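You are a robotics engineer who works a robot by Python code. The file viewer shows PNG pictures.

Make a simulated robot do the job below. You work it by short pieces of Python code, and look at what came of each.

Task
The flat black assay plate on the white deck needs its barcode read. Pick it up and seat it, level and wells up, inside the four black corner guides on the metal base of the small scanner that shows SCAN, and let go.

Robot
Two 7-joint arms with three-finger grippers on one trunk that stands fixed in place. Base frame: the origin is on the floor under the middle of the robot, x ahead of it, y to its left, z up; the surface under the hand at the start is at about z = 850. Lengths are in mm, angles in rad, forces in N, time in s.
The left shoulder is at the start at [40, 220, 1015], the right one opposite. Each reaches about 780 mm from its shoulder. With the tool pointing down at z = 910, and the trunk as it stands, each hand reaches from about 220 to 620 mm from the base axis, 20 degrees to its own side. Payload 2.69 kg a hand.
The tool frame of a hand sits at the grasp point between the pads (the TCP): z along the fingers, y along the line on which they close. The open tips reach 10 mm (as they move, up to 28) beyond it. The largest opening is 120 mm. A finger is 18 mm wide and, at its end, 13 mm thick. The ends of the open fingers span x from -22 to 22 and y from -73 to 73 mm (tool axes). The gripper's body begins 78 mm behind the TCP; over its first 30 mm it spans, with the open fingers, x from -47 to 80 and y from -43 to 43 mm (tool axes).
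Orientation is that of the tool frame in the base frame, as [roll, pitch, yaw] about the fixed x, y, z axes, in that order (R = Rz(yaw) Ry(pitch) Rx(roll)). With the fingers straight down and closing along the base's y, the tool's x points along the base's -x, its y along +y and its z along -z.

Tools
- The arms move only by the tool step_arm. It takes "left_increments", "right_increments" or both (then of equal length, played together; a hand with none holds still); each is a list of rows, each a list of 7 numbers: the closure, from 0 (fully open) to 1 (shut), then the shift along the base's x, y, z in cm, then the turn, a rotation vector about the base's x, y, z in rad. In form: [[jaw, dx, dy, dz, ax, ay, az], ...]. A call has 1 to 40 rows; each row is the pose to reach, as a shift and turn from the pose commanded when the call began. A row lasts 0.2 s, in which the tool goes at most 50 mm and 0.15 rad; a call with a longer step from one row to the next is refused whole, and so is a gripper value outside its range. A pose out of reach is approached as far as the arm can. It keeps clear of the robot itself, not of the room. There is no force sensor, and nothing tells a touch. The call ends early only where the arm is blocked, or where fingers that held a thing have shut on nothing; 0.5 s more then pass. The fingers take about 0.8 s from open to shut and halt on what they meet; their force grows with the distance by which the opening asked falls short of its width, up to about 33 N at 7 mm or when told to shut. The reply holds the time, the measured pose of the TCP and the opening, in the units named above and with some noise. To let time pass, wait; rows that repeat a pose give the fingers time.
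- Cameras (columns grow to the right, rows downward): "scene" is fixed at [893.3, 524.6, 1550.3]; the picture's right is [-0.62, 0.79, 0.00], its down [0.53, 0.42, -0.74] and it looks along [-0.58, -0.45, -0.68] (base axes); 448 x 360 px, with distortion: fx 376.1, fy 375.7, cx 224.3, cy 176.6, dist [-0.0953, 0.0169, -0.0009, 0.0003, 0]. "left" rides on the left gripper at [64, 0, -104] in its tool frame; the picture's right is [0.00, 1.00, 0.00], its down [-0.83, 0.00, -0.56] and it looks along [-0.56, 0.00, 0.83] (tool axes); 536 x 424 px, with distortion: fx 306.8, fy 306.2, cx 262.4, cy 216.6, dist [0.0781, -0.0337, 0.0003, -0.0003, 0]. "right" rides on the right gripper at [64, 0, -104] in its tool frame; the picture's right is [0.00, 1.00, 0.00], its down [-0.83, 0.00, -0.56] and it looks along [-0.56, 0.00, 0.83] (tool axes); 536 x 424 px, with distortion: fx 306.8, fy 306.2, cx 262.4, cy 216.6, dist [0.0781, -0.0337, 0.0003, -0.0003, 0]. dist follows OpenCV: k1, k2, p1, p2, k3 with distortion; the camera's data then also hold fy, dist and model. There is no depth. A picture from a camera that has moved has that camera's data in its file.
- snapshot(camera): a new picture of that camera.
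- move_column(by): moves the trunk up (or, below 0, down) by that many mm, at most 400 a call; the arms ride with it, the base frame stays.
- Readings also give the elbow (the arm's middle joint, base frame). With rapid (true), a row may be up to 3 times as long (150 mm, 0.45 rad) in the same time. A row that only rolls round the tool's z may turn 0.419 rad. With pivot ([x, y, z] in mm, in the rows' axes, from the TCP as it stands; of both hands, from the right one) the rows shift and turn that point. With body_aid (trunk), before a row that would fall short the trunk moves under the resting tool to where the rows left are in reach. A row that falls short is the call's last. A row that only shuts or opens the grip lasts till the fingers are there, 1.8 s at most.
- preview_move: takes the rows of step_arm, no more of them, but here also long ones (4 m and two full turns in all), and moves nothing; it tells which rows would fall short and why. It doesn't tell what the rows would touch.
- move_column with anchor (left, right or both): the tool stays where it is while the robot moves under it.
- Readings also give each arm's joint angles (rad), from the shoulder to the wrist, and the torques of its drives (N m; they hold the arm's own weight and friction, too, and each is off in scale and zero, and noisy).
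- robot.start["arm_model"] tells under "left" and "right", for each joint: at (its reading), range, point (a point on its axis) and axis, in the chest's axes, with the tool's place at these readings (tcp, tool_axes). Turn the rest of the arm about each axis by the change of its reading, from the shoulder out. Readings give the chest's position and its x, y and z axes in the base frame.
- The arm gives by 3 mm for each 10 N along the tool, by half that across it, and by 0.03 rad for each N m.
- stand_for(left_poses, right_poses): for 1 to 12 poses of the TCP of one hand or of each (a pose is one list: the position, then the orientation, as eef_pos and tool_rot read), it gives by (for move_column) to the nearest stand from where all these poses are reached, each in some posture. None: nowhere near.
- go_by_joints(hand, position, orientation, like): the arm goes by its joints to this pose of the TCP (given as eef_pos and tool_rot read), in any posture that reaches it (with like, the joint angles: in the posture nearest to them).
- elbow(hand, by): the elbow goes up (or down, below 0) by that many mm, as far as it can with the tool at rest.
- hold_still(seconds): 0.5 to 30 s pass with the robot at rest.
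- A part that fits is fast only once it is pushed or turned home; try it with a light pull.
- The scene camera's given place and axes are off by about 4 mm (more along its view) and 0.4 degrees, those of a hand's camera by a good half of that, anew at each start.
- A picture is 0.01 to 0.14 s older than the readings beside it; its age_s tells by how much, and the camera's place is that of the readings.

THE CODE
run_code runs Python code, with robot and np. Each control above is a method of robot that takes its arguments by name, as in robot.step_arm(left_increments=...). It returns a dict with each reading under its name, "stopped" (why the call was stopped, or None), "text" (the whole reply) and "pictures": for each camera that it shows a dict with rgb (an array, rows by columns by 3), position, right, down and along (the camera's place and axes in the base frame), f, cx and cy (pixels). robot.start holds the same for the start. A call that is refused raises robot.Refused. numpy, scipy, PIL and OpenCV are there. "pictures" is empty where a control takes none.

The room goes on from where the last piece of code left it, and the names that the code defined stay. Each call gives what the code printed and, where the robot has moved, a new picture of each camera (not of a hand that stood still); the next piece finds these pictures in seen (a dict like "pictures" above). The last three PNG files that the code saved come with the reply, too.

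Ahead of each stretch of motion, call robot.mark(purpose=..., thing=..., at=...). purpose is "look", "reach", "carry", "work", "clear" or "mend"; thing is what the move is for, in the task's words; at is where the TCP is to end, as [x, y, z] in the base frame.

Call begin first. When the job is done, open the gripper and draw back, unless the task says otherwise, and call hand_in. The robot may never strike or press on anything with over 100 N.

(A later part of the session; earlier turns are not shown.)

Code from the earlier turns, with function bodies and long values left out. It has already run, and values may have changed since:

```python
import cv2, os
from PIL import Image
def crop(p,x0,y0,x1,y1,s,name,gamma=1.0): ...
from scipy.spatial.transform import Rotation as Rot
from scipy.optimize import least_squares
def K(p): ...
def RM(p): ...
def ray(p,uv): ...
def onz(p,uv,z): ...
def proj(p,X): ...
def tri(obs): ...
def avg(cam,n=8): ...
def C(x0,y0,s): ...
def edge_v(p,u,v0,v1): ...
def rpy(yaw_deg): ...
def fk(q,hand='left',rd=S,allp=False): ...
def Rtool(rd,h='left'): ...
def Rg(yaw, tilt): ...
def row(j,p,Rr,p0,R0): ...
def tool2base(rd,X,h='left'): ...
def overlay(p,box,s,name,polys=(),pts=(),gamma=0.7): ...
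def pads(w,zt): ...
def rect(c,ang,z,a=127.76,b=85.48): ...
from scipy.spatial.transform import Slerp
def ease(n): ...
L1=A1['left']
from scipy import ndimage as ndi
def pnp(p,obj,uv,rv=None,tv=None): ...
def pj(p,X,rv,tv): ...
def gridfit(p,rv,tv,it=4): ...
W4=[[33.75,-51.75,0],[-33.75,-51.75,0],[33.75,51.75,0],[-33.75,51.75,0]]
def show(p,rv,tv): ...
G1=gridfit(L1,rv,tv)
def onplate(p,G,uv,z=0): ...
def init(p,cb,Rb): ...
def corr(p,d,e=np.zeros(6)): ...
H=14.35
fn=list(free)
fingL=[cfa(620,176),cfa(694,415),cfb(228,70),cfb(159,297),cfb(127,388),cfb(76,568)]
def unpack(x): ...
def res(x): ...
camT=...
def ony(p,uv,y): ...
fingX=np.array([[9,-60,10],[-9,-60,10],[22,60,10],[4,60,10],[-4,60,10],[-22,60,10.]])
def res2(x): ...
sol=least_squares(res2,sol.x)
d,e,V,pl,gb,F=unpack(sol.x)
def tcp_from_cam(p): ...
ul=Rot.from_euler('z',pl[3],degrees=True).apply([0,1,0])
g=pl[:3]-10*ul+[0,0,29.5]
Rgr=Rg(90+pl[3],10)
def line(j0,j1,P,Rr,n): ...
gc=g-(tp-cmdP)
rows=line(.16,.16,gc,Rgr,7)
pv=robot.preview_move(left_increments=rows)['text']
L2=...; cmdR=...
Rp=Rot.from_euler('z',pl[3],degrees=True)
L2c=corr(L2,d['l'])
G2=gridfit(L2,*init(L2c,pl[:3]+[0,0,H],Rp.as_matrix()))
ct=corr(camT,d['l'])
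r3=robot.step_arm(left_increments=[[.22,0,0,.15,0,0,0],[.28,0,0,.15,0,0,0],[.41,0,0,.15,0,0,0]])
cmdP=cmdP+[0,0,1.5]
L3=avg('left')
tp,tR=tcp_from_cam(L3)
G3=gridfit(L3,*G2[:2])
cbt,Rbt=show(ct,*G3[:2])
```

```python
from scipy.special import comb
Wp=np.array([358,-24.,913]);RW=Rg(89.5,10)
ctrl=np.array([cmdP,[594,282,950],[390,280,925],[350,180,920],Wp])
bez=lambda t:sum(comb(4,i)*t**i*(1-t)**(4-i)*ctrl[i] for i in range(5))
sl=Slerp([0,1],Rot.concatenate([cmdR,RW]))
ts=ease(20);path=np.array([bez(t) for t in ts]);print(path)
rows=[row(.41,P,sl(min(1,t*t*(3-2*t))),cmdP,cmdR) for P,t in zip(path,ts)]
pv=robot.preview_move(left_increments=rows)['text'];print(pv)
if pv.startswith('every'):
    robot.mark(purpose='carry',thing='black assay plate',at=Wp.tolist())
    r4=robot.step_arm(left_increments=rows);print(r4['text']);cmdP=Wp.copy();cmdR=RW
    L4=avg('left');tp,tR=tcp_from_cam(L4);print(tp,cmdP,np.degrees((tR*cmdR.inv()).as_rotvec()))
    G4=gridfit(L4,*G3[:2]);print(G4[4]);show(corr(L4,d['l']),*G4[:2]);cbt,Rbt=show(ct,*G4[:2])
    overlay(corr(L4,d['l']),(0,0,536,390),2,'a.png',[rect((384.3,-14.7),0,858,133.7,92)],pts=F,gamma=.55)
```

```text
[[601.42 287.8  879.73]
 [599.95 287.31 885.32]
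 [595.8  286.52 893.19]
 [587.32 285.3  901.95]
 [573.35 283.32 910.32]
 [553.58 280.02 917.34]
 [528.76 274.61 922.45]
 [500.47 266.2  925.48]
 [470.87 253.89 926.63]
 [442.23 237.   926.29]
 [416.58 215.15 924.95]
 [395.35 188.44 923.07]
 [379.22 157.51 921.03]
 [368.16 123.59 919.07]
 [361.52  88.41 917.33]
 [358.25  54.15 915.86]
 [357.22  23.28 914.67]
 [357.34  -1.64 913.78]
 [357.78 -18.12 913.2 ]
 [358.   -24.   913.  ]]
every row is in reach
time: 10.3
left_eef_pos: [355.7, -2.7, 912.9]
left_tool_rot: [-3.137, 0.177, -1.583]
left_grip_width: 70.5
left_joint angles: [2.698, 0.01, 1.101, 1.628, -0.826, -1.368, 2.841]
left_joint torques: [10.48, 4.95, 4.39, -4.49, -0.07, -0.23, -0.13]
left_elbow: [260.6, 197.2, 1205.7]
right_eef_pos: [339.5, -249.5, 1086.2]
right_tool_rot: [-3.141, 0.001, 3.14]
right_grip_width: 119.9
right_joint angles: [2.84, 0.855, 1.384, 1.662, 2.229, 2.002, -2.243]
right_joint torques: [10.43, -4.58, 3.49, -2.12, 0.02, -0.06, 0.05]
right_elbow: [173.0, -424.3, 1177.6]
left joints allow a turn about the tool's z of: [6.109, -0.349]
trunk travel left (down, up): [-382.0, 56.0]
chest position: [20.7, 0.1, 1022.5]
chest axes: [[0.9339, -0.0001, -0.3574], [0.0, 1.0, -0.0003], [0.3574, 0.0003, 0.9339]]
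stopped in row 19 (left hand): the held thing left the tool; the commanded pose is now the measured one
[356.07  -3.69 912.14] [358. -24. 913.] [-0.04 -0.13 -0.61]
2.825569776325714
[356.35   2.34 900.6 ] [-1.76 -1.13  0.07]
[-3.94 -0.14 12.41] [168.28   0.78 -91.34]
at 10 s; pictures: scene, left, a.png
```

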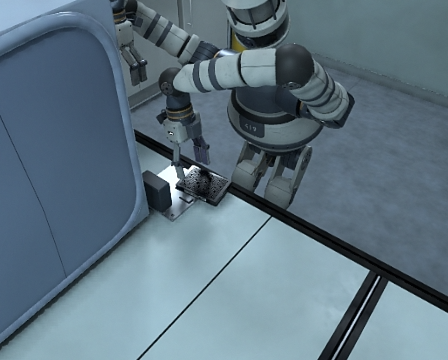

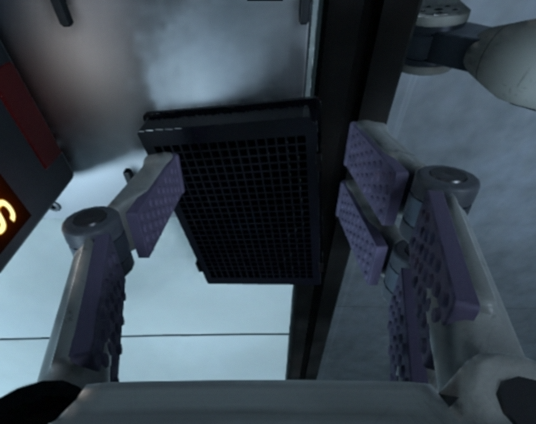

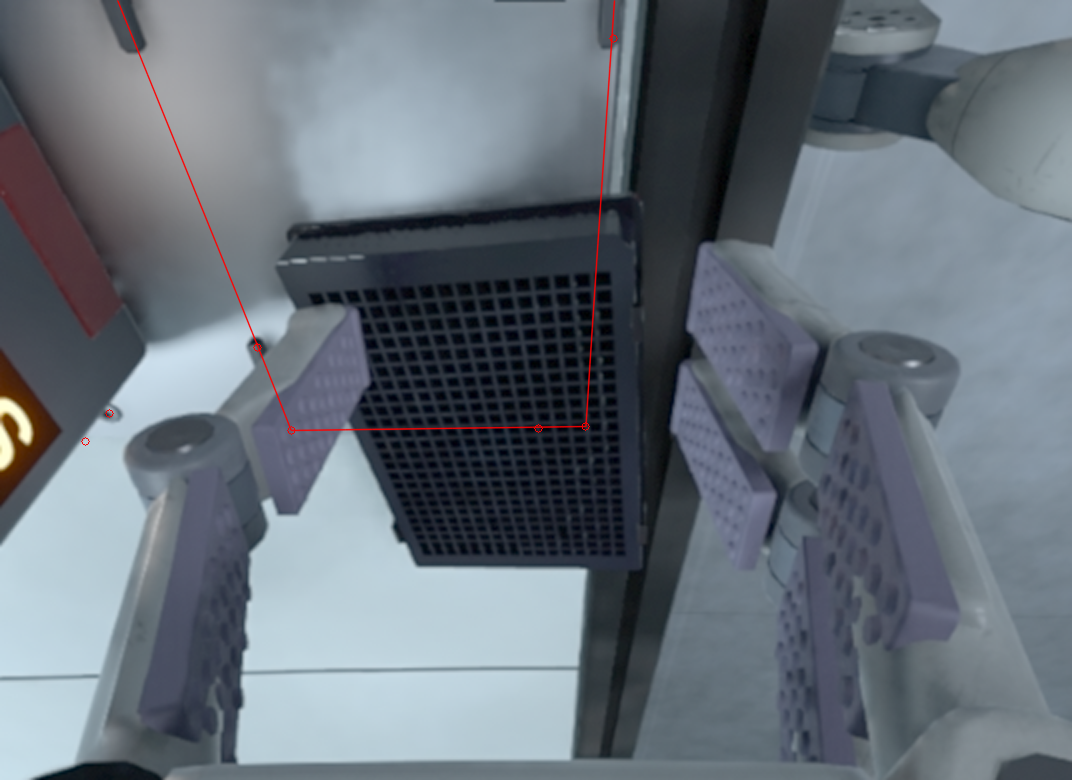

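```python
S4=avg('scene');R4=avg('right')
crop(L4,125,85,345,295,5,'a.png',.5)
crop(S4,140,135,250,230,10,'b.png',.6)
crop(R4,350,20,536,230,5,'c.png',.6)
```

```text
at 10 s; pictures: a.png, b.png, c.png
```

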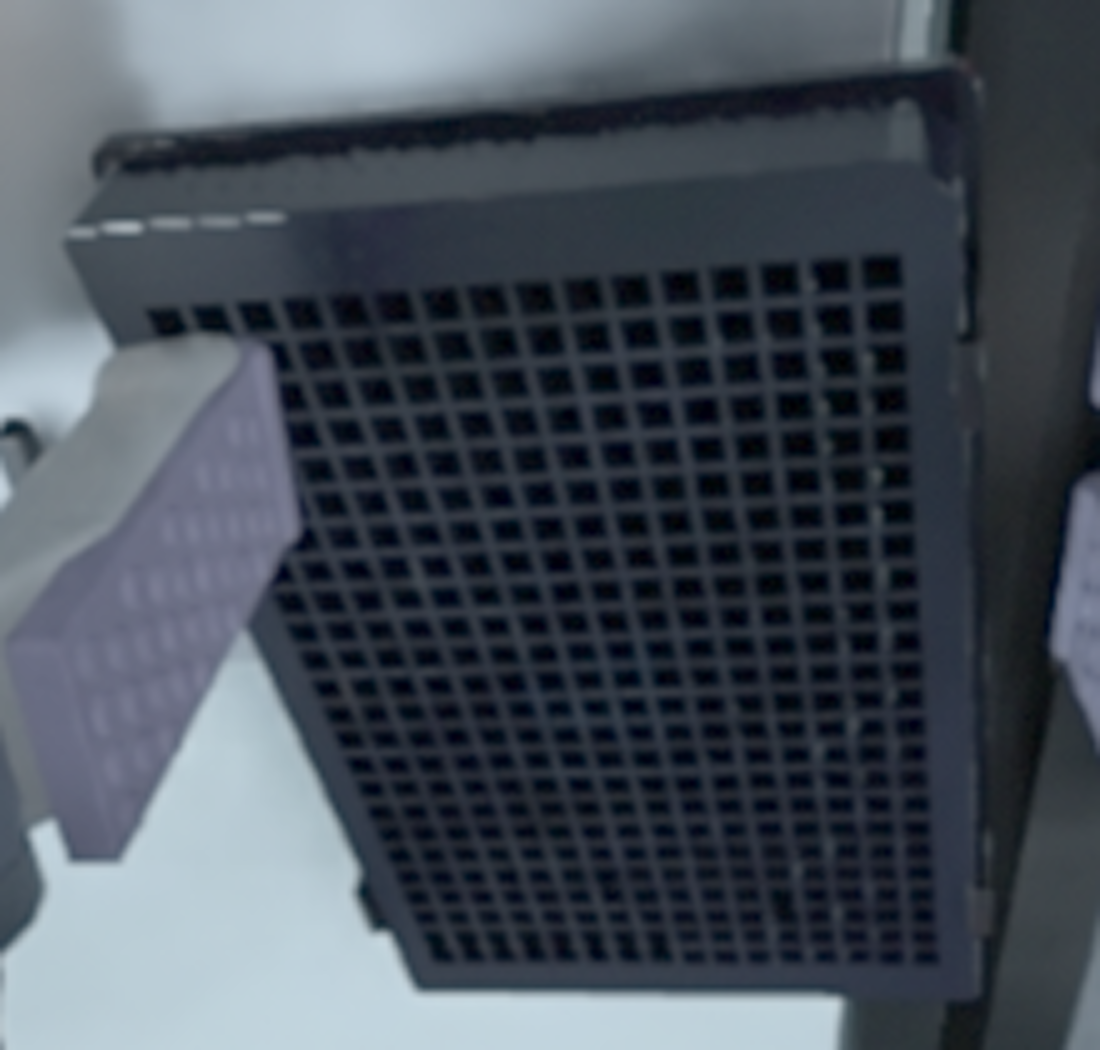

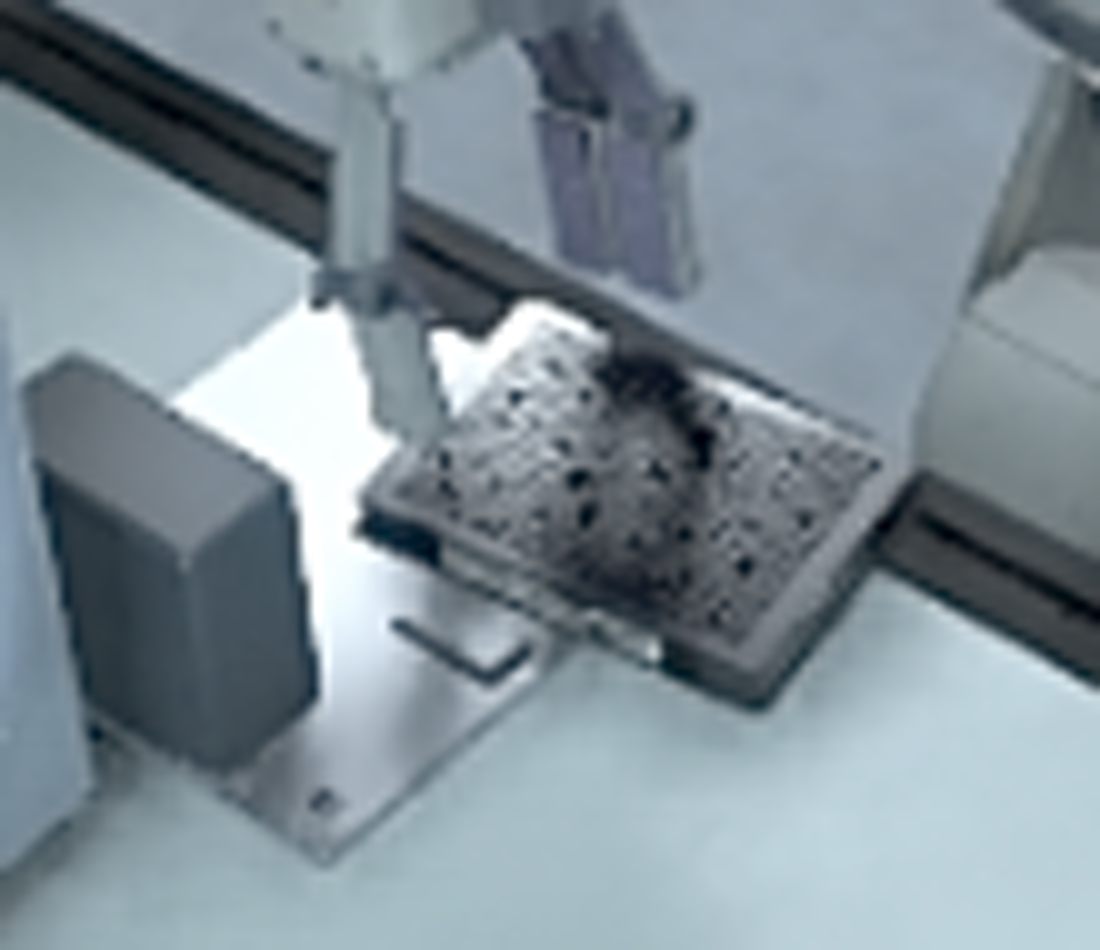

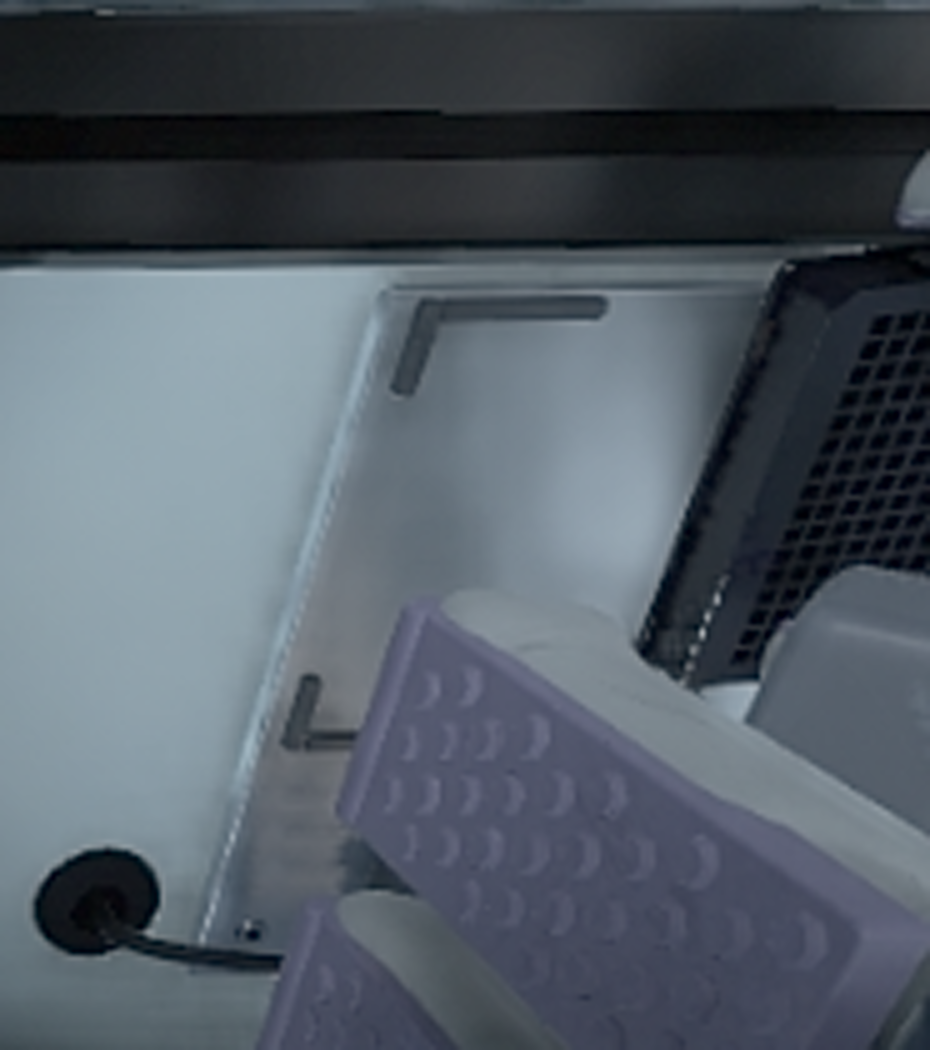

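```python
def tile(ps,box,s,name,gamma=.55):
    x0,y0,x1,y1=box
    ims=[cv2.resize((255*(p['rgb'][y0:y1,x0:x1]/255.)**gamma).astype(np.uint8),None,fx=s,fy=s,interpolation=cv2.INTER_CUBIC) for p in ps]
    Image.fromarray(np.hstack(ims)).save(name)
tile([L2,L3,L4],(50,140,200,290),4,'d.png')
tile([L2,L3,L4],(325,110,500,310),4,'e.png')
```

```text
at 10 s; pictures: d.png
```

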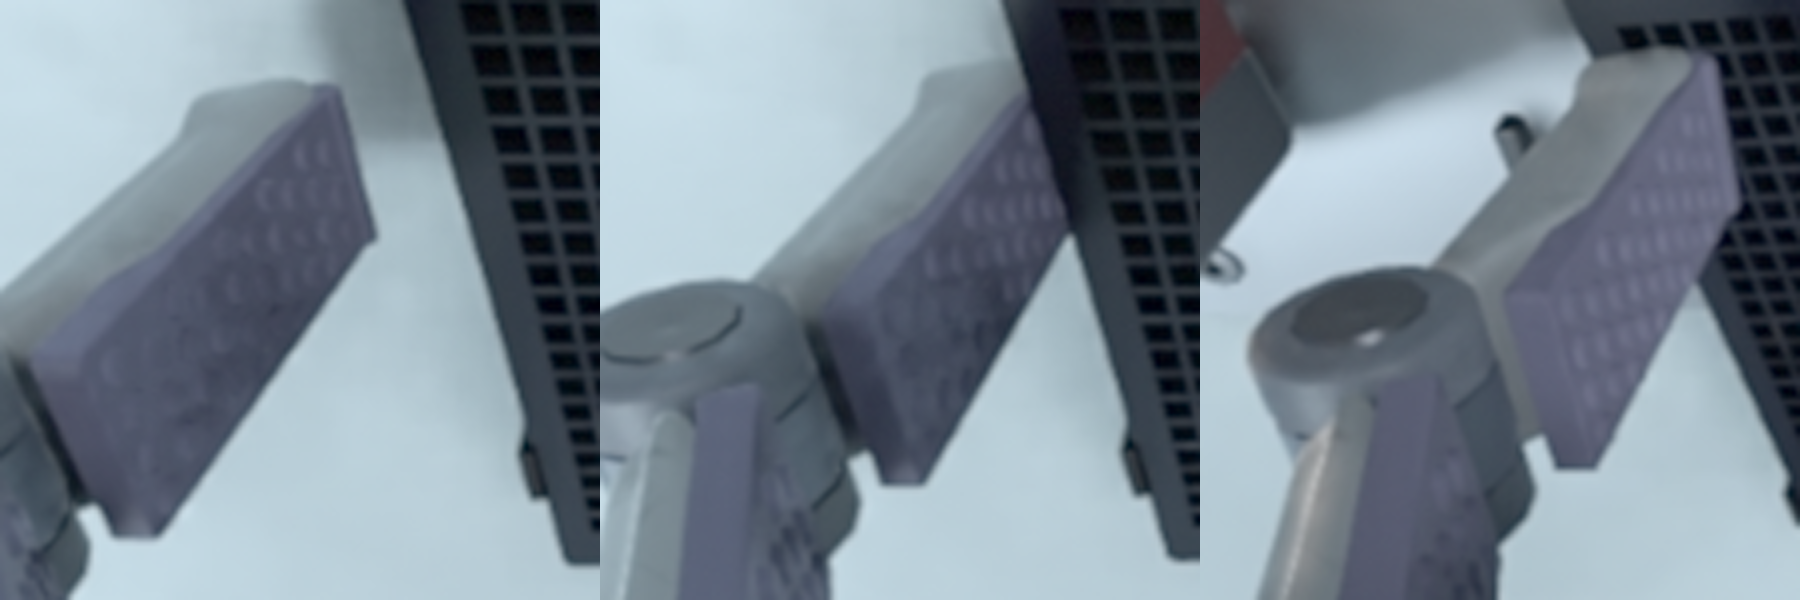

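```python
c4=C(125,85,5)
rv,tv=pnp(L4,W4,[c4(168,323),c4(882,272),c4(444,956),c4(926,958)])
L4c=corr(L4,d['l']);show(L4c,rv,tv)
def gridfit(p,rv,tv,it=5,mask=None):
    g=np.sqrt(p['rgb'].astype(float).mean(2))
    for _ in range(it):
        O=[];U=[];D=[]
        for bx in np.arange(-27,28,9.):
            for by in np.arange(-45,46,9.):
                if mask and not mask(bx,by): continue
                a=np.arange(-9,9,.25)+.125; X,Y=np.meshgrid(a+bx,a+by)
                w=np.outer(np.cos(a*np.pi/18)**2,np.cos(a*np.pi/18)**2)
                uv=pj(p,np.stack([X,Y,0*X],-1),rv,tv)
                if uv.min()<2 or uv[:,1].max()>375: continue
                I=ndi.map_coordinates(g,[uv[:,1],uv[:,0]],order=1).reshape(X.shape); I=(I-(I*w).sum()/w.sum())*w
                k=2*np.pi/4.5
                dx=np.angle((I*np.exp(1j*k*X)).sum())/k; dy=np.angle((I*np.exp(1j*k*Y)).sum())/k
                O.append([bx,by,0]);U.append(pj(p,[bx+dx,by+dy,0],rv,tv)[0]);D.append([dx,dy])
        D=np.array(D);ok=np.linalg.norm(D-np.median(D,0),axis=1)<(1.0 if _<2 else .45)
        O=np.array(O)[ok];U=np.array(U)[ok];rv,tv=pnp(p,O,U,rv,tv)
    return rv,tv,O,U,(np.sqrt(((pj(p,O,rv,tv)-U)**2).mean()),len(O),len(D))
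G4=gridfit(L4,rv,tv,mask=lambda x,y:not(x>10 and y<10));print(G4[4]);cb4,Rb4=show(L4c,*G4[:2])
for X in ([42.7,-63.9,-H],[-42.7,-63.9,-H],[42.7,63.9,-H],[-42.7,63.9,-H],[42.7,0,-H],[-42.7,0,-H]): print(X,cb4+Rb4@X)
cd=C(50,140,4)
print('101.6',[ony(ct,cd(*uv),-50.8) for uv in [(338,85),(379,238),(158,536),(78,375)]])
print('82',[ony(ct,cd(u-600,v),-41) for u,v in [(1030,105),(1072,232),(922,486),(862,315)]])
print('70.5',[ony(ct,cd(u-1200,v),-35.25) for u,v in [(1716,55),(1741,208),(1594,468),(1553,293)]])
cbt3,Rbt3=show(ct,*G3[:2])
for X in ([22,41,22.5],[4,41,22.5],[-4,41,22.5],[-22,41,22.5],[9,-41,22.5],[-9,-41,22.5]): print(X,Rbt3.T@(X-cbt3)+[0,0,H])
tile([L3,L4],(325,110,500,310),4,'e.png')
crop(L4,0,0,350,120,4,'d.png',.6)
```

```text
[365.79  45.78 873.38] [-0.21  5.89  6.99]
(np.float64(0.06681234801789694), 63, 63)
[365.84  45.68 873.37] [-0.27  5.72  6.9 ]
[42.7, -63.9, -14.35] [414.32 -12.89 855.14]
[-42.7, -63.9, -14.35] [329.96 -23.1  863.65]
[42.7, 63.9, -14.35] [398.91 113.98 854.54]
[-42.7, 63.9, -14.35] [314.55 103.77 863.04]
[42.7, 0, -14.35] [406.61  50.55 854.84]
[-42.7, 0, -14.35] [322.25  40.34 863.35]
101.6 [array([  8.9, -50.8,  17.1]), array([ -8.98, -50.8 ,  17.53]), array([ -6.37, -50.8 , -30.66]), array([  9.15, -50.8 , -31.61])]
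82 [array([  8.26, -41.  ,  13.87]), array([ -8.61, -41.  ,  18.23]), array([ -6.51, -41.  , -25.18]), array([ 10.07, -41.  , -25.87])]
70.5 [array([  8.71, -35.25,  25.74]), array([ -9.67, -35.25,  25.58]), array([ -4.94, -35.25, -24.92]), array([ 10.69, -35.25, -23.98])]
[-6.87 -0.19 16.62] [170.07  -0.12 -90.63]
[22, 41, 22.5] [-41.49 -26.96   3.58]
[4, 41, 22.5] [-41.29  -9.23   6.68]
[-4, 41, 22.5] [-41.21  -1.35   8.06]
[-22, 41, 22.5] [-41.01  16.38  11.17]
[9, -41, 22.5] [ 40.65 -15.07   5.83]
[-9, -41, 22.5] [40.84  2.66  8.93]
at 10 s; pictures: e.png, d.png
```

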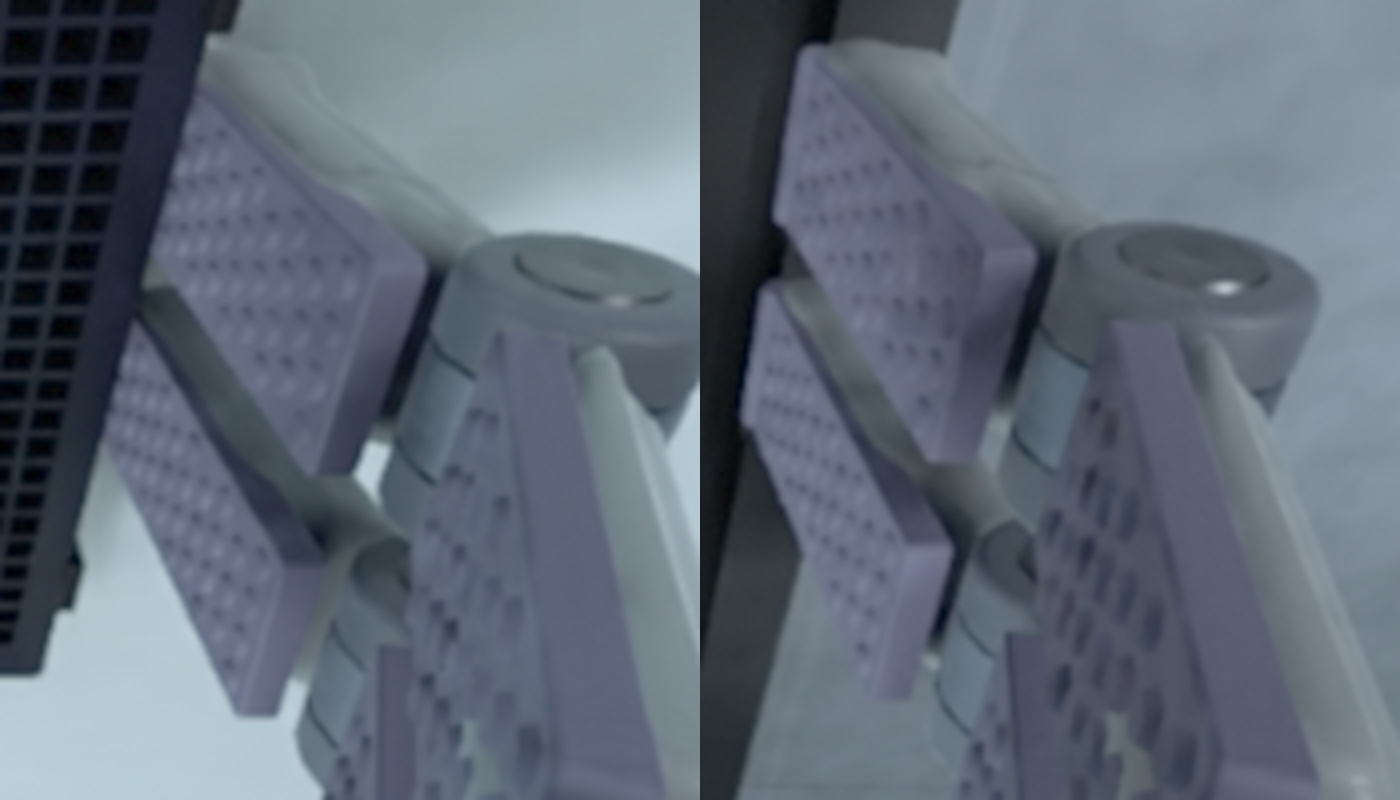

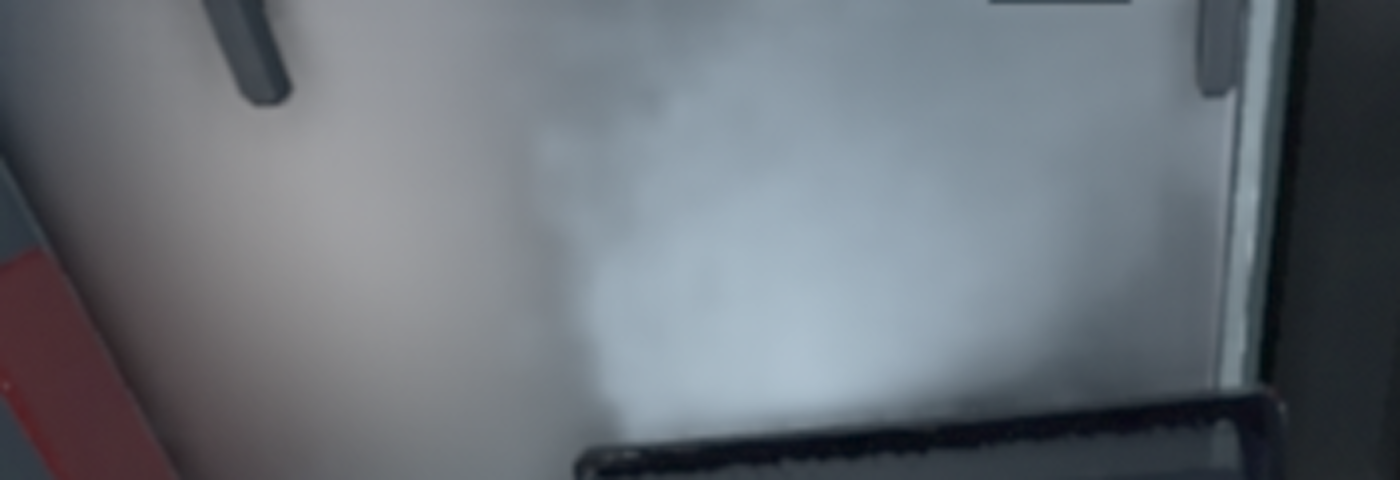

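```python
tp,tR=tcp_from_cam(L4)
cmdP=(tp+np.array(r4['left_eef_pos'])+fk(r4['left_joint angles'],rd=r4)[0])/3; cmdR=tR; print(cmdP)
Rn=Rot.from_euler('xyz',[0,6.8,6.9],degrees=True)
E=cb4+Rb4@[42.7,0,-H]-[0,0,.3]-11*Rot.from_euler('z',6.9,degrees=True).apply([1,0,0])
g2=E+Rn.apply([-42.7,-8.5,25.5]); Rg2=Rn*Rg(90,0); print(g2)
tgt=g2+[0,0,3]
sl=Slerp([0,1],Rot.concatenate([cmdR,Rg2]))
rows=[]
for t in ease(9):
    a=1-(1-t)**2; b=t*t
    P=cmdP+(tgt-cmdP)*[a,a,b]; rows.append(row(.04,P,sl(a),cmdP,cmdR))
pv=robot.preview_move(left_increments=rows)['text'];print(pv)
if pv.startswith('every'):
    robot.mark(purpose='mend',thing='black assay plate',at=g2.tolist())
    r5=robot.step_arm(left_increments=rows);print(r5['text']);cmdP=tgt.copy();cmdR=Rg2
    L5=avg('left');L5c=corr(L5,d['l']);tp,tR=tcp_from_cam(L5);print(tp,cmdP,np.degrees((tR*cmdR.inv()).as_rotvec()))
    G5=gridfit(L5,*init(L5c,cb4,Rb4));print(G5[4]);cb5,Rb5=show(L5c,*G5[:2]);cbt,Rbt=show(ct,*G5[:2])
    def prect(cb,Rb,z,a,b): return np.array([cb+Rb@[j*b/2,i*a/2,z] for i,j in ((-1,-1),(1,-1),(1,1),(-1,1))])
    overlay(L5c,(0,0,536,390),2,'a.png',[rect((384.3,-14.7),0,858,133.7,92),prect(cb5,Rb5,0,121.7,80.4)],pts=F,gamma=.55)
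```

```text
[355.79  -3.56 912.45]
[357.62  36.06 884.92]
every row is in reach
time: 12.6
left_eef_pos: [357.4, 36.2, 889.6]
left_tool_rot: [3.026, 0.006, -1.449]
left_grip_width: 115.5
left_joint angles: [2.637, 0.253, 1.051, 1.766, -0.806, -1.239, 2.859]
left_joint torques: [11.66, 2.87, 5.7, -3.93, 0.28, -0.16, -0.12]
left_elbow: [270.0, 269.0, 1190.1]
right_eef_pos: [339.8, -249.8, 1085.9]
right_tool_rot: [-3.141, 0.001, 3.14]
right_grip_width: 119.9
right_joint angles: [2.843, 0.853, 1.386, 1.66, 2.229, 2.004, -2.243]
right_joint torques: [11.14, -6.09, 3.56, -2.28, 0.06, 0.04, 0.0]
right_elbow: [174.7, -421.9, 1178.2]
left joints allow a turn about the tool's z of: [6.109, -0.524]
trunk travel left (down, up): [-382.0, 56.0]
chest position: [23.1, -0.7, 1021.3]
chest axes: [[0.9329, 0.0, -0.3601], [0.0, 1.0, -0.0001], [0.3601, 0.0, 0.9329]]
[356.83  34.31 889.34] [357.62  36.06 887.92] [ 0.16 -0.19 -0.19]
(np.float64(0.08536309659512893), 77, 77)
[364.73  44.8  873.53] [0.01 5.61 6.9 ]
[ -9.45 -10.83  14.69] [179.85   0.99 -90.18]
at 13 s; pictures: scene, left, a.png
```

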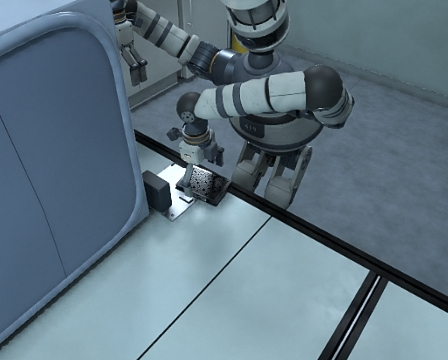

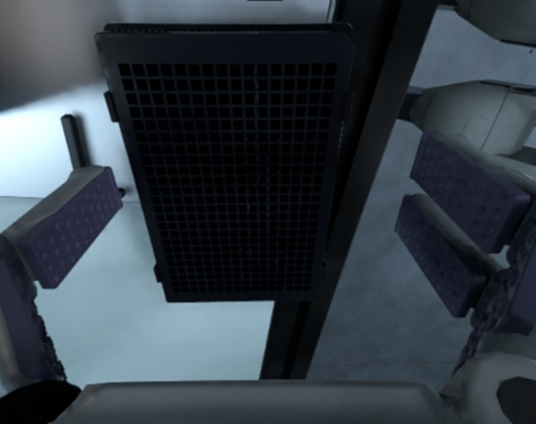

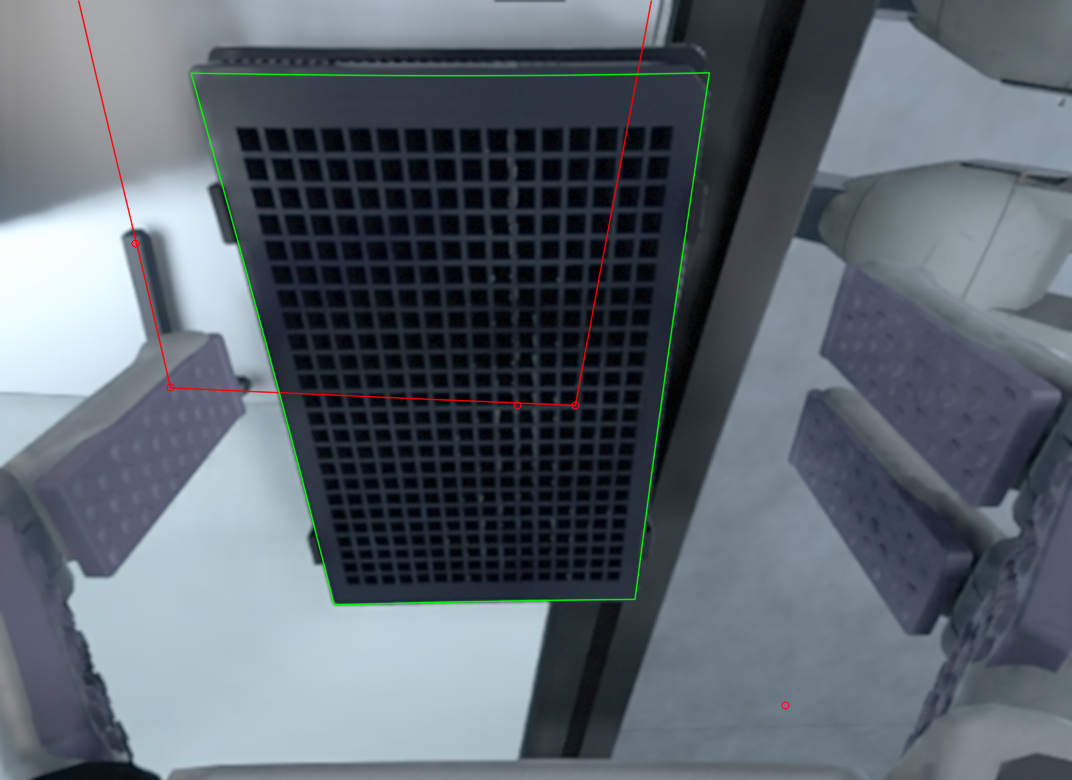

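```python
def meas(G,n=6,mask=None):
    p=avg('left',n);pc_=corr(p,d['l']);tp,tR=tcp_from_cam(p);print('tcp',tp,'cmd',cmdP,np.degrees((tR*cmdR.inv()).as_rotvec()))
    return p,pc_,tp,tR
robot.mark(purpose='mend',thing='black assay plate',at=(cmdP+[0,0,-2]).tolist())
r6=robot.step_arm(left_increments=[[.08,0,0,-.2,0,0,0],[.14,0,0,-.2,0,0,0],[.2,0,0,-.2,0,0,0],[.255,0,0,-.2,0,0,0]]);print(r6['text'][:150],r6['stopped'])
cmdP=cmdP+[0,0,-2]
L6,L6c,tp,tR=meas(None)
crop(L6,40,0,440,320,3,'a.png',.5)
```

```text
time: 14.2
left_eef_pos: [356.3, 33.7, 888.0]
left_tool_rot: [3.025, 0.002, -1.45]
left_grip_width: 89.5
left_joint angles: [2.632, 0.253, 1.045, 1.76 None
tcp [355.86  33.63 888.8 ] cmd [357.62  36.06 885.92] [ 0.12  0.11 -0.16]
at 14 s; pictures: scene, left, a.png
```

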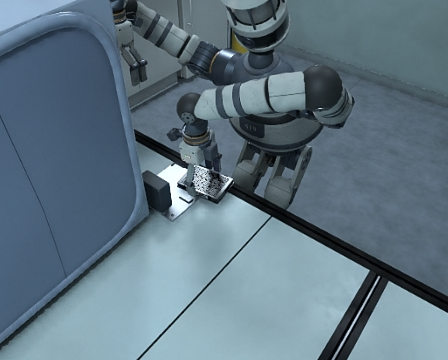

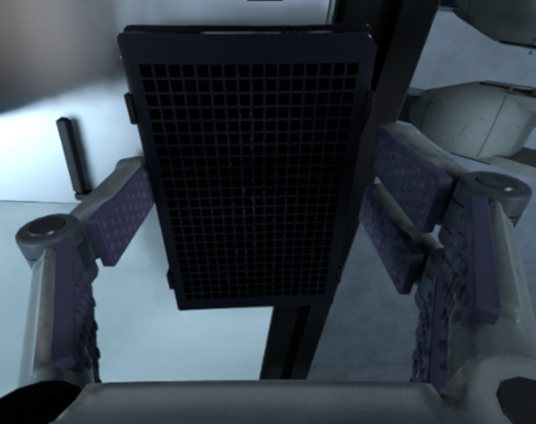

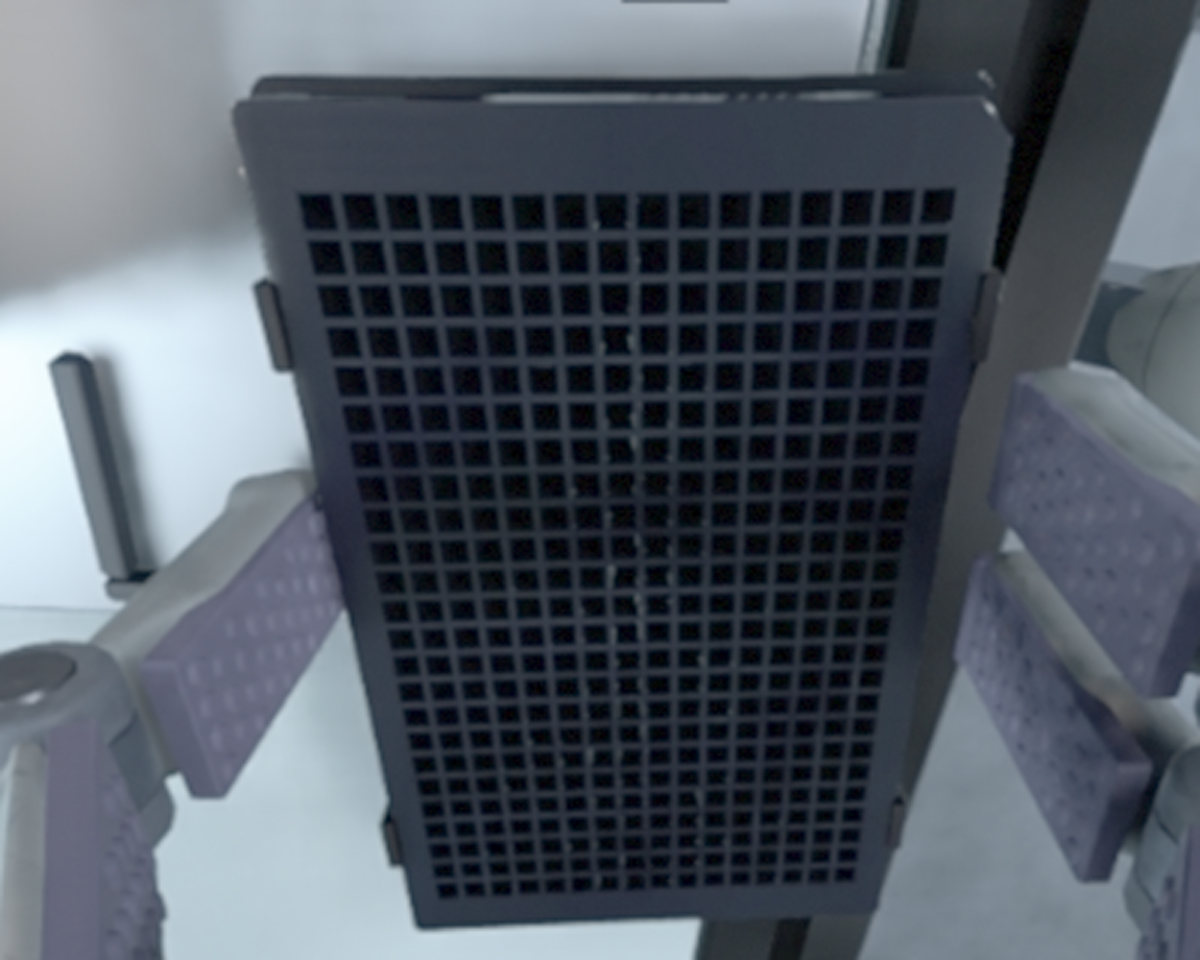

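```python
c6=C(40,0,3)
rv,tv=pnp(L6,W4,[c6(316,212),c6(937,206),c6(447,891),c6(847,877)])
G6=gridfit(L6,rv,tv);print(G6[4]);cb6,Rb6=show(L6c,*G6[:2]);cbt,Rbt=show(ct,*G6[:2])
def tips(cbt,Rbt,w,zt):
    for X in ([22,w/2,zt],[-22,w/2,zt],[9,-w/2,zt],[-9,-w/2,zt]): print(X,Rbt.T@(X-cbt)+[0,0,H],tp+tR.apply(X))
tips(cbt,Rbt,89.5,21)
print('outer',tp+tR.apply([-9,-57.7,21]))
for X in ([42.7,-63.9,-H],[-42.7,-63.9,-H],[42.7,63.9,-H],[-42.7,63.9,-H],[42.7,0,-H],[-42.7,0,-H]): print(X,cb6+Rb6@X)
print(r5['left_joint torques'],r6['left_joint torques'],r5['left_joint angles'],r6['left_joint angles'],fk(r5['left_joint angles'],rd=r5)[0],fk(r6['left_joint angles'],rd=r6)[0],r6['chest position'])
# wall shape from the oblique view
def onY(p,G,uv,Y):
    Rm=cv2.Rodrigues(G[0])[0]; n=cv2.undistortPoints(np.array([[uv]],float),K(p),np.array(p['dist']))[0,0]
    o=-Rm.T@G[1].ravel(); dd=Rm.T@[n[0],n[1],1]; return o+dd*(Y-o[1])/dd[1]
print([onY(L4,G4,c4(*uv),-61.7) for uv in [(63,238),(122,172),(893,163),(893,105)]])
print([onplate(L6,G6,c6(*uv)) for uv in [(233,103),(1012,140),(417,929),(877,910),(600,98),(320,480),(950,480)]])
```

```text
(np.float64(0.08514962379690169), 77, 77)
[356.65  43.25 875.85] [1.73 4.12 6.85]
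[-9.43 -3.47 12.65] [-178.41    2.78  -90.1 ]
[22, 44.75, 21] [-48.62 -31.5    9.22] [311.81   6.3  873.28]
[-22, 44.75, 21] [-48.54  12.48   7.99] [306.65  50.   873.38]
[9, -44.75, 21] [ 40.8  -18.78   4.53] [398.52  29.67 862.56]
[-9, -44.75, 21] [40.83 -0.79  4.03] [396.41  47.54 862.6 ]
outer [409.17  49.06 861.04]
[42.7, -63.9, -14.35] [405.34 -14.8  856.55]
[-42.7, -63.9, -14.35] [320.77 -24.96 862.69]
[42.7, 63.9, -14.35] [390.38 112.07 860.4 ]
[-42.7, 63.9, -14.35] [305.81 101.91 866.54]
[42.7, 0, -14.35] [397.86  48.63 858.48]
[-42.7, 0, -14.35] [313.29  38.47 864.61]
[11.66, 2.87, 5.7, -3.93, 0.28, -0.16, -0.12] [10.66, 2.93, 5.58, -4.03, 0.32, -0.17, -0.17] [2.637, 0.253, 1.051, 1.766, -0.806, -1.239, 2.859] [2.632, 0.253, 1.045, 1.768, -0.805, -1.232, 2.859] [358.97  34.09 889.45] [358.45  34.48 886.34] [22.9, -0.7, 1021.3]
[array([ 39.09, -61.7 ,   1.47]), array([ 38.16, -61.7 , -10.9 ]), array([-35.14, -61.7 ,   0.01]), array([-35.04, -61.7 , -10.73])]
[array([ 40.1 , -61.54,   0.  ]), array([-40.91, -57.88,   0.  ]), array([39.98, 60.73,  0.  ]), array([-40.35,  60.74,   0.  ]), array([  3.02, -62.21,   0.  ]), array([ 40.09, -21.43,   0.  ]), array([-40.74, -19.63,   0.  ])]
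at 14 s; pictures: none, as the robot has not moved
```

```python
for nm,p,rowv,u0,u1 in (('L4',L4,60,305,415),('L5',L5,10,325,440),('L6',L6,340,258,325)):
    print(nm,u0,np.round(p['rgb'].mean(2)[rowv,u0:u1]).astype(int))
for z in (835,840,845,850,855,860,865):
    print(z,'L0',np.array([onz(V['L0'],(230,v),z)[0] for v in (20.7,41.3,49,66.7,70)]),'S',np.array([onz(V['S'],(300,v),z)[0] for v in (217.4,222.2,224.6,231.6)]))
S6=avg('scene');R6=avg('right')
tile([S4,S6],(160,150,245,225),9,'a.png',.6)
tile([R4,R6],(450,50,536,170),8,'b.png',.5)
tile([L5,L6],(40,100,170,230),6,'c.png',.7)
```

```text
L4 305 [ 71  52  52  81  93  94 100 109  72  34  29  27  15   3   3   3   4   6
   8   8   9   9  10  10  10  10  10  11  11  12  12  12  11  11  11  12
  11  11  12  12  11  11  12  11  11  12  12  10   8   6   7   6   6   5
   5   4   3   3   2   1   1   1   1   1   1   3   8  10  11  11  11  11
  12  12  12  12  12  12  12  13  13  13  13  13  14  13  14  14  14  14
  14  14  15  15  14  15  15  17  20  20  17  16  15  14  14  14  12  11
  10   9]
L5 325 [120 122 103  63  54  84 103 106  94  50  15  14   9   4   3   3   3   3
   4   8  12  13  13  13  14  14  14  14  14  15  15  15  16  15  15  15
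  15  15  15  15  15  15  15  15  15  15  15  15  15  14  14  15  14  14
  12   8   6   7   6   5   4   4   3   2   2   1   1   2   1   1   1   1
   1   1   4  10  13  13  13  13  14  14  14  14  14  14  15  15  14  14
  14  14  14  15  15  14  14  14  14  15  14  14  15  15  14  15  15  15
  15  19  37  71  96 100  97]
L6 258 [163 163 162 162 162 162 162 152 111  54  20  12  11  11  12  11  12  12
  12  13  13  13  12  12  12  11  12  11  10  10  10  10   7   4   3   2
   3   3   3   3   3   3   5   8   9  10  10  10  10  10  10  10  10  10
  10   9   9   9  10  10  22  44  60  62  61  60  62]
835 L0 [289.02 306.89 313.89 330.72 333.98] S [281.72 295.65 302.49 321.99]
840 L0 [288.88 306.52 313.43 330.04 333.25] S [285.99 299.83 306.62 325.98]
845 L0 [288.75 306.15 312.97 329.36 332.53] S [290.27 304.   310.75 329.97]
850 L0 [288.61 305.78 312.5  328.67 331.8 ] S [294.54 308.18 314.88 333.97]
855 L0 [288.48 305.41 312.04 327.99 331.07] S [298.82 312.36 319.01 337.96]
860 L0 [288.34 305.04 311.58 327.3  330.34] S [303.09 316.53 323.14 341.95]
865 L0 [288.21 304.67 311.12 326.62 329.62] S [307.36 320.71 327.27 345.94]
at 14 s; pictures: a.png, b.png, c.png
```

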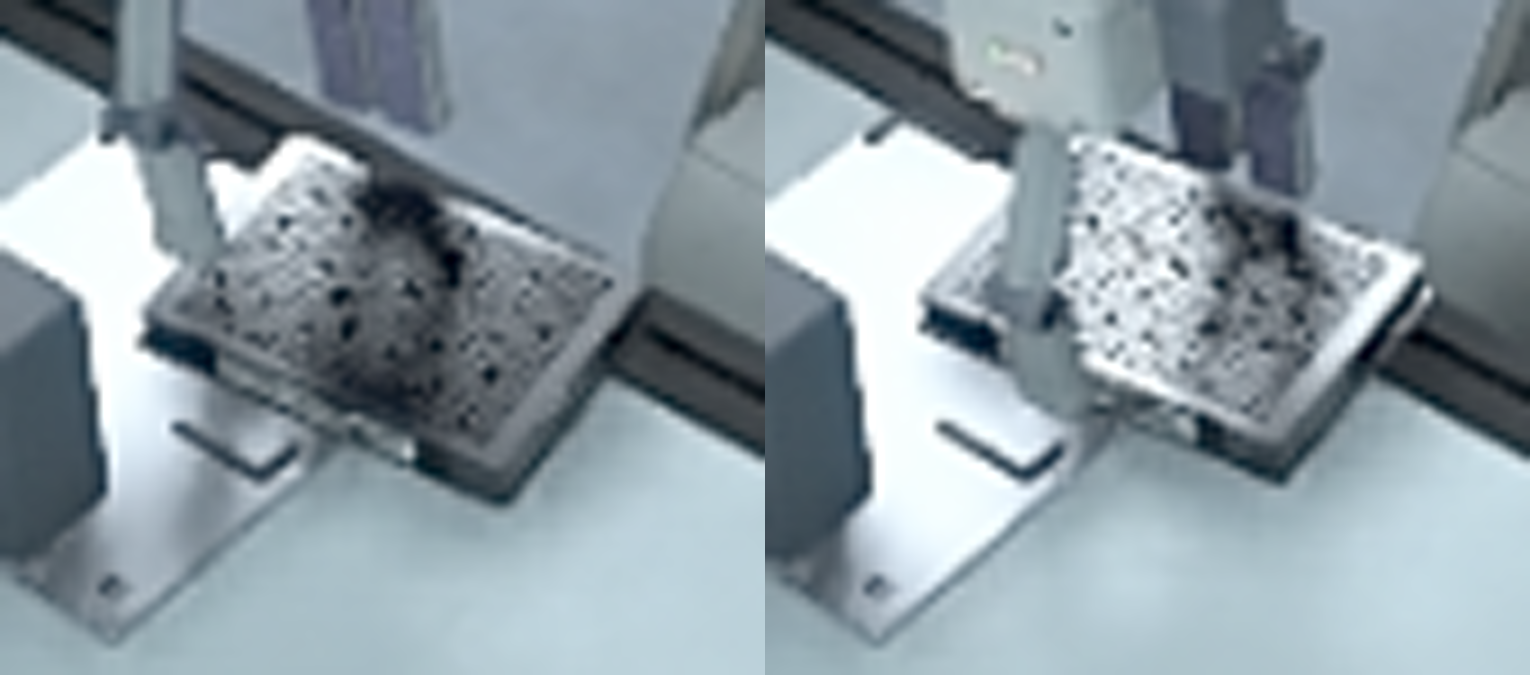

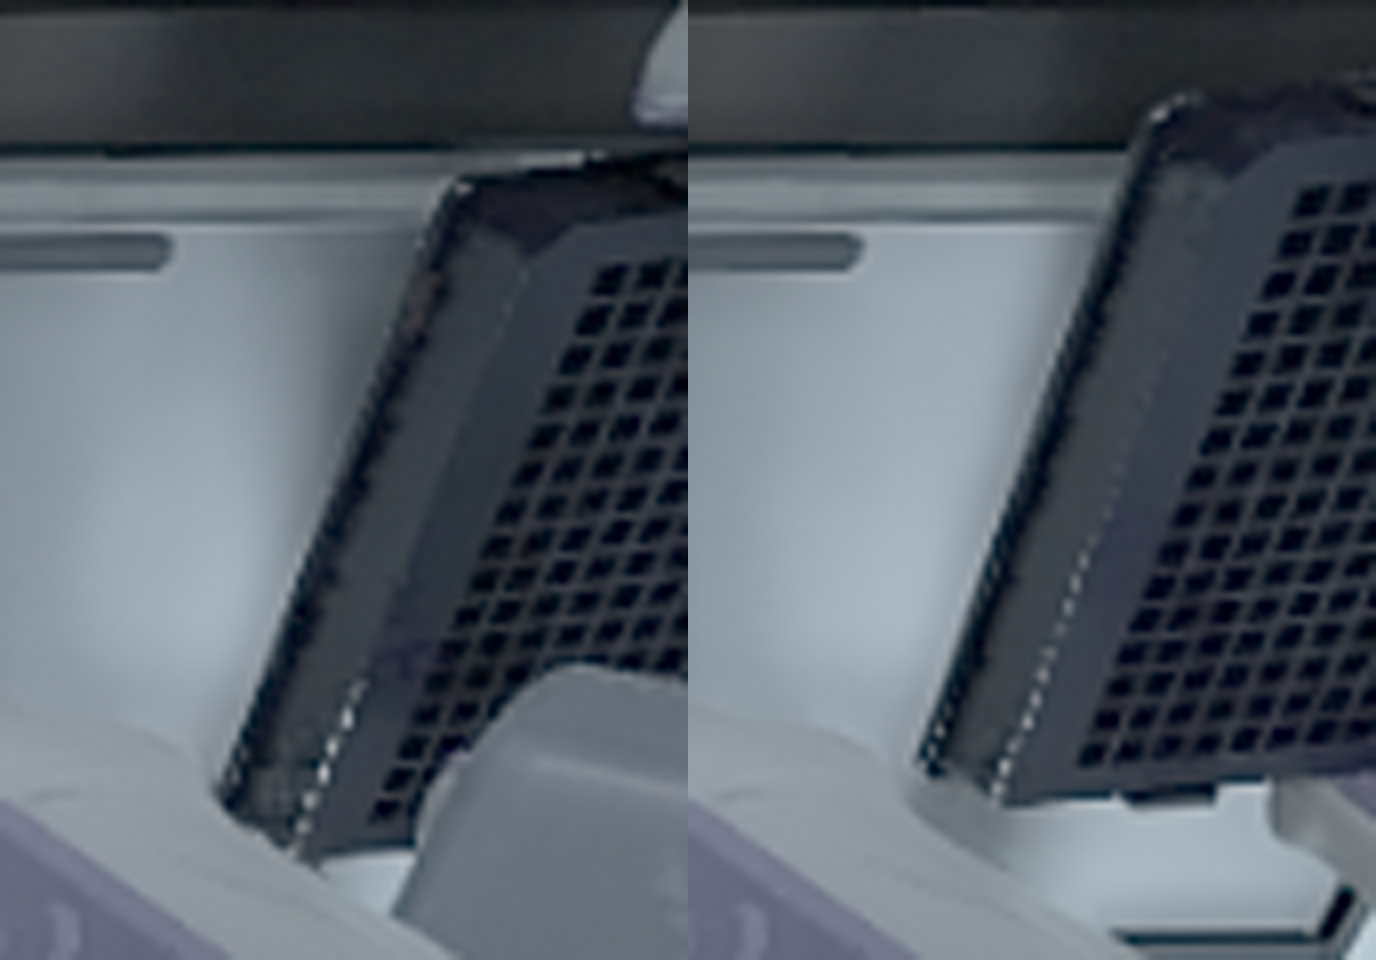

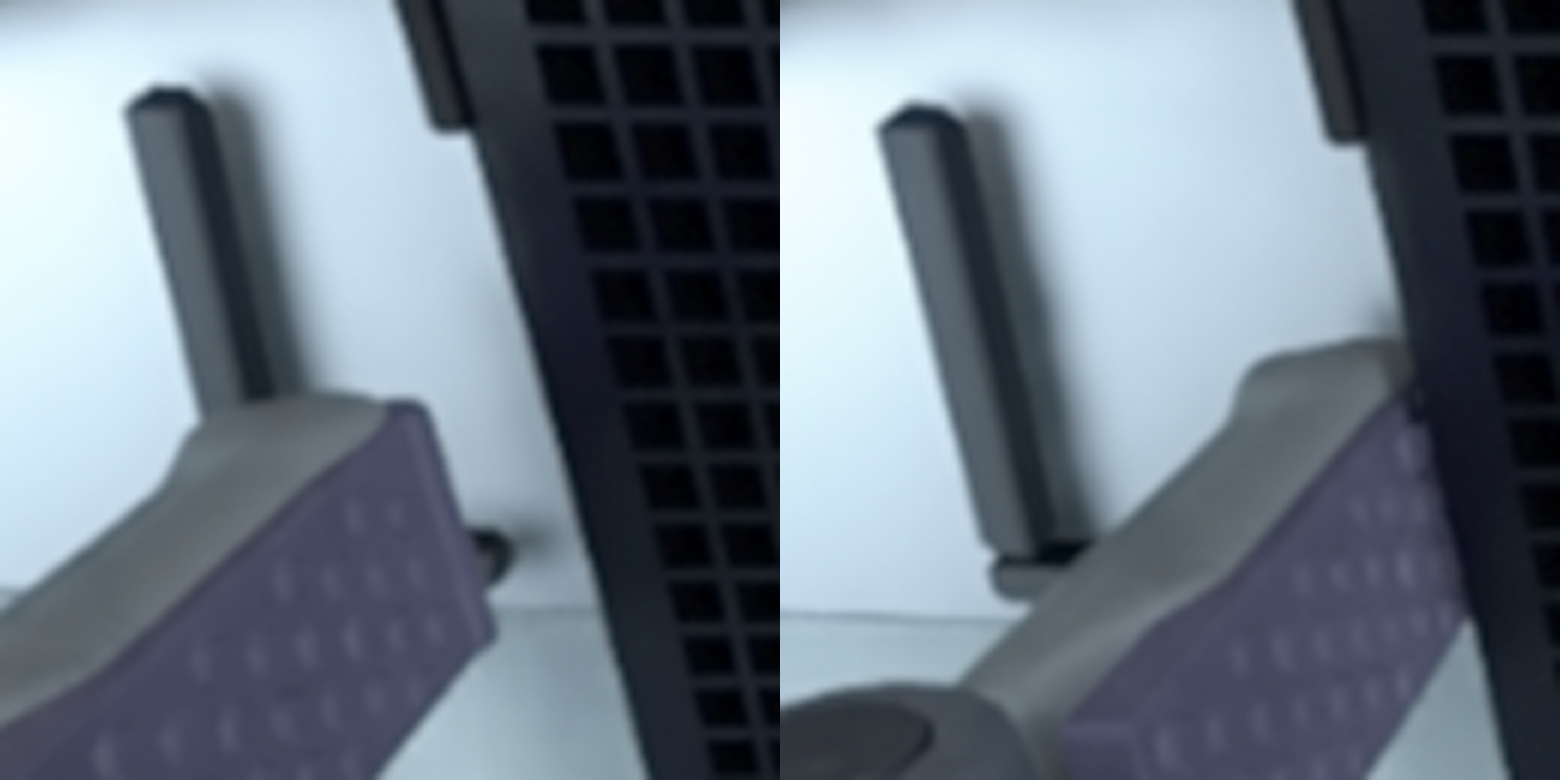

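```python
Rpl=cmdR*Rot.from_matrix(Rbt); cpl=cmdP+cmdR.apply(cbt)
Rg3=Rpl*Rg(90,0); g3=cpl+Rpl.apply([-1.3,-9,11.0]); print(cpl,g3,g3-cmdP,np.degrees((Rg3*cmdR.inv()).as_rotvec()))
print('outer tip',g3+Rg3.apply([-9,-57.7,21]),g3+Rg3.apply([9,-54,22.9]))
rows=line(.255,.255,g3,Rg3,3); rows.append([.35]+rows[-1][1:])
robot.mark(purpose='mend',thing='black assay plate',at=g3.tolist())
r7=robot.step_arm(left_increments=rows);print(r7['text'][:150],r7['stopped'])
cmdP=g3.copy();cmdR=Rg3
L7,L7c,tp,tR=meas(None)
def init_tool(cb,Rb): return init(ct,np.array(cb,float),Rb)
Rnom=Rg(90,0).inv().as_matrix()
G7=gridfit(L7,*init_tool([-9,0,11],Rnom));print(G7[4]);cbt,Rbt=show(ct,*G7[:2]);tips(cbt,Rbt,82,22.9)
overlay({**ct,'rgb':L7['rgb']},(40,0,480,330),3,'a.png',[prect(cbt,Rbt,0,122.4,80.4)],gamma=.5)
```

```text
[358.42  45.65 872.95] [359.01  36.35 883.76] [ 1.39  0.29 -2.16] [ 1.91 -2.56 -0.05]
outer tip [413.53  52.7  859.02] [411.88  34.42 856.88]
time: 16.6
left_eef_pos: [358.9, 37.5, 884.6]
left_tool_rot: [3.07, 0.029, -1.448]
left_grip_width: 83.6
left_joint angles: [2.658, 0.229, 1.03, 1.785 None
tcp [358.61  35.71 884.15] cmd [359.01  36.35 883.76] [ 0.05  0.06 -0.06]
(np.float64(0.10386290049686668), 77, 77)
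[-8.1   0.94 11.03] [-179.84    1.41  -89.92]
[22, 41.0, 22.9] [-40.3  -30.19   3.55] [318.93   9.4  863.6 ]
[-22, 41.0, 22.9] [-40.36  13.81   3.43] [313.7   53.07 864.87]
[9, -41.0, 22.9] [ 41.65 -17.08   1.5 ] [398.58  32.18 858.15]
[-9, -41.0, 22.9] [41.63  0.92  1.45] [396.44  50.05 858.67]
at 17 s; pictures: scene, left, a.png
```

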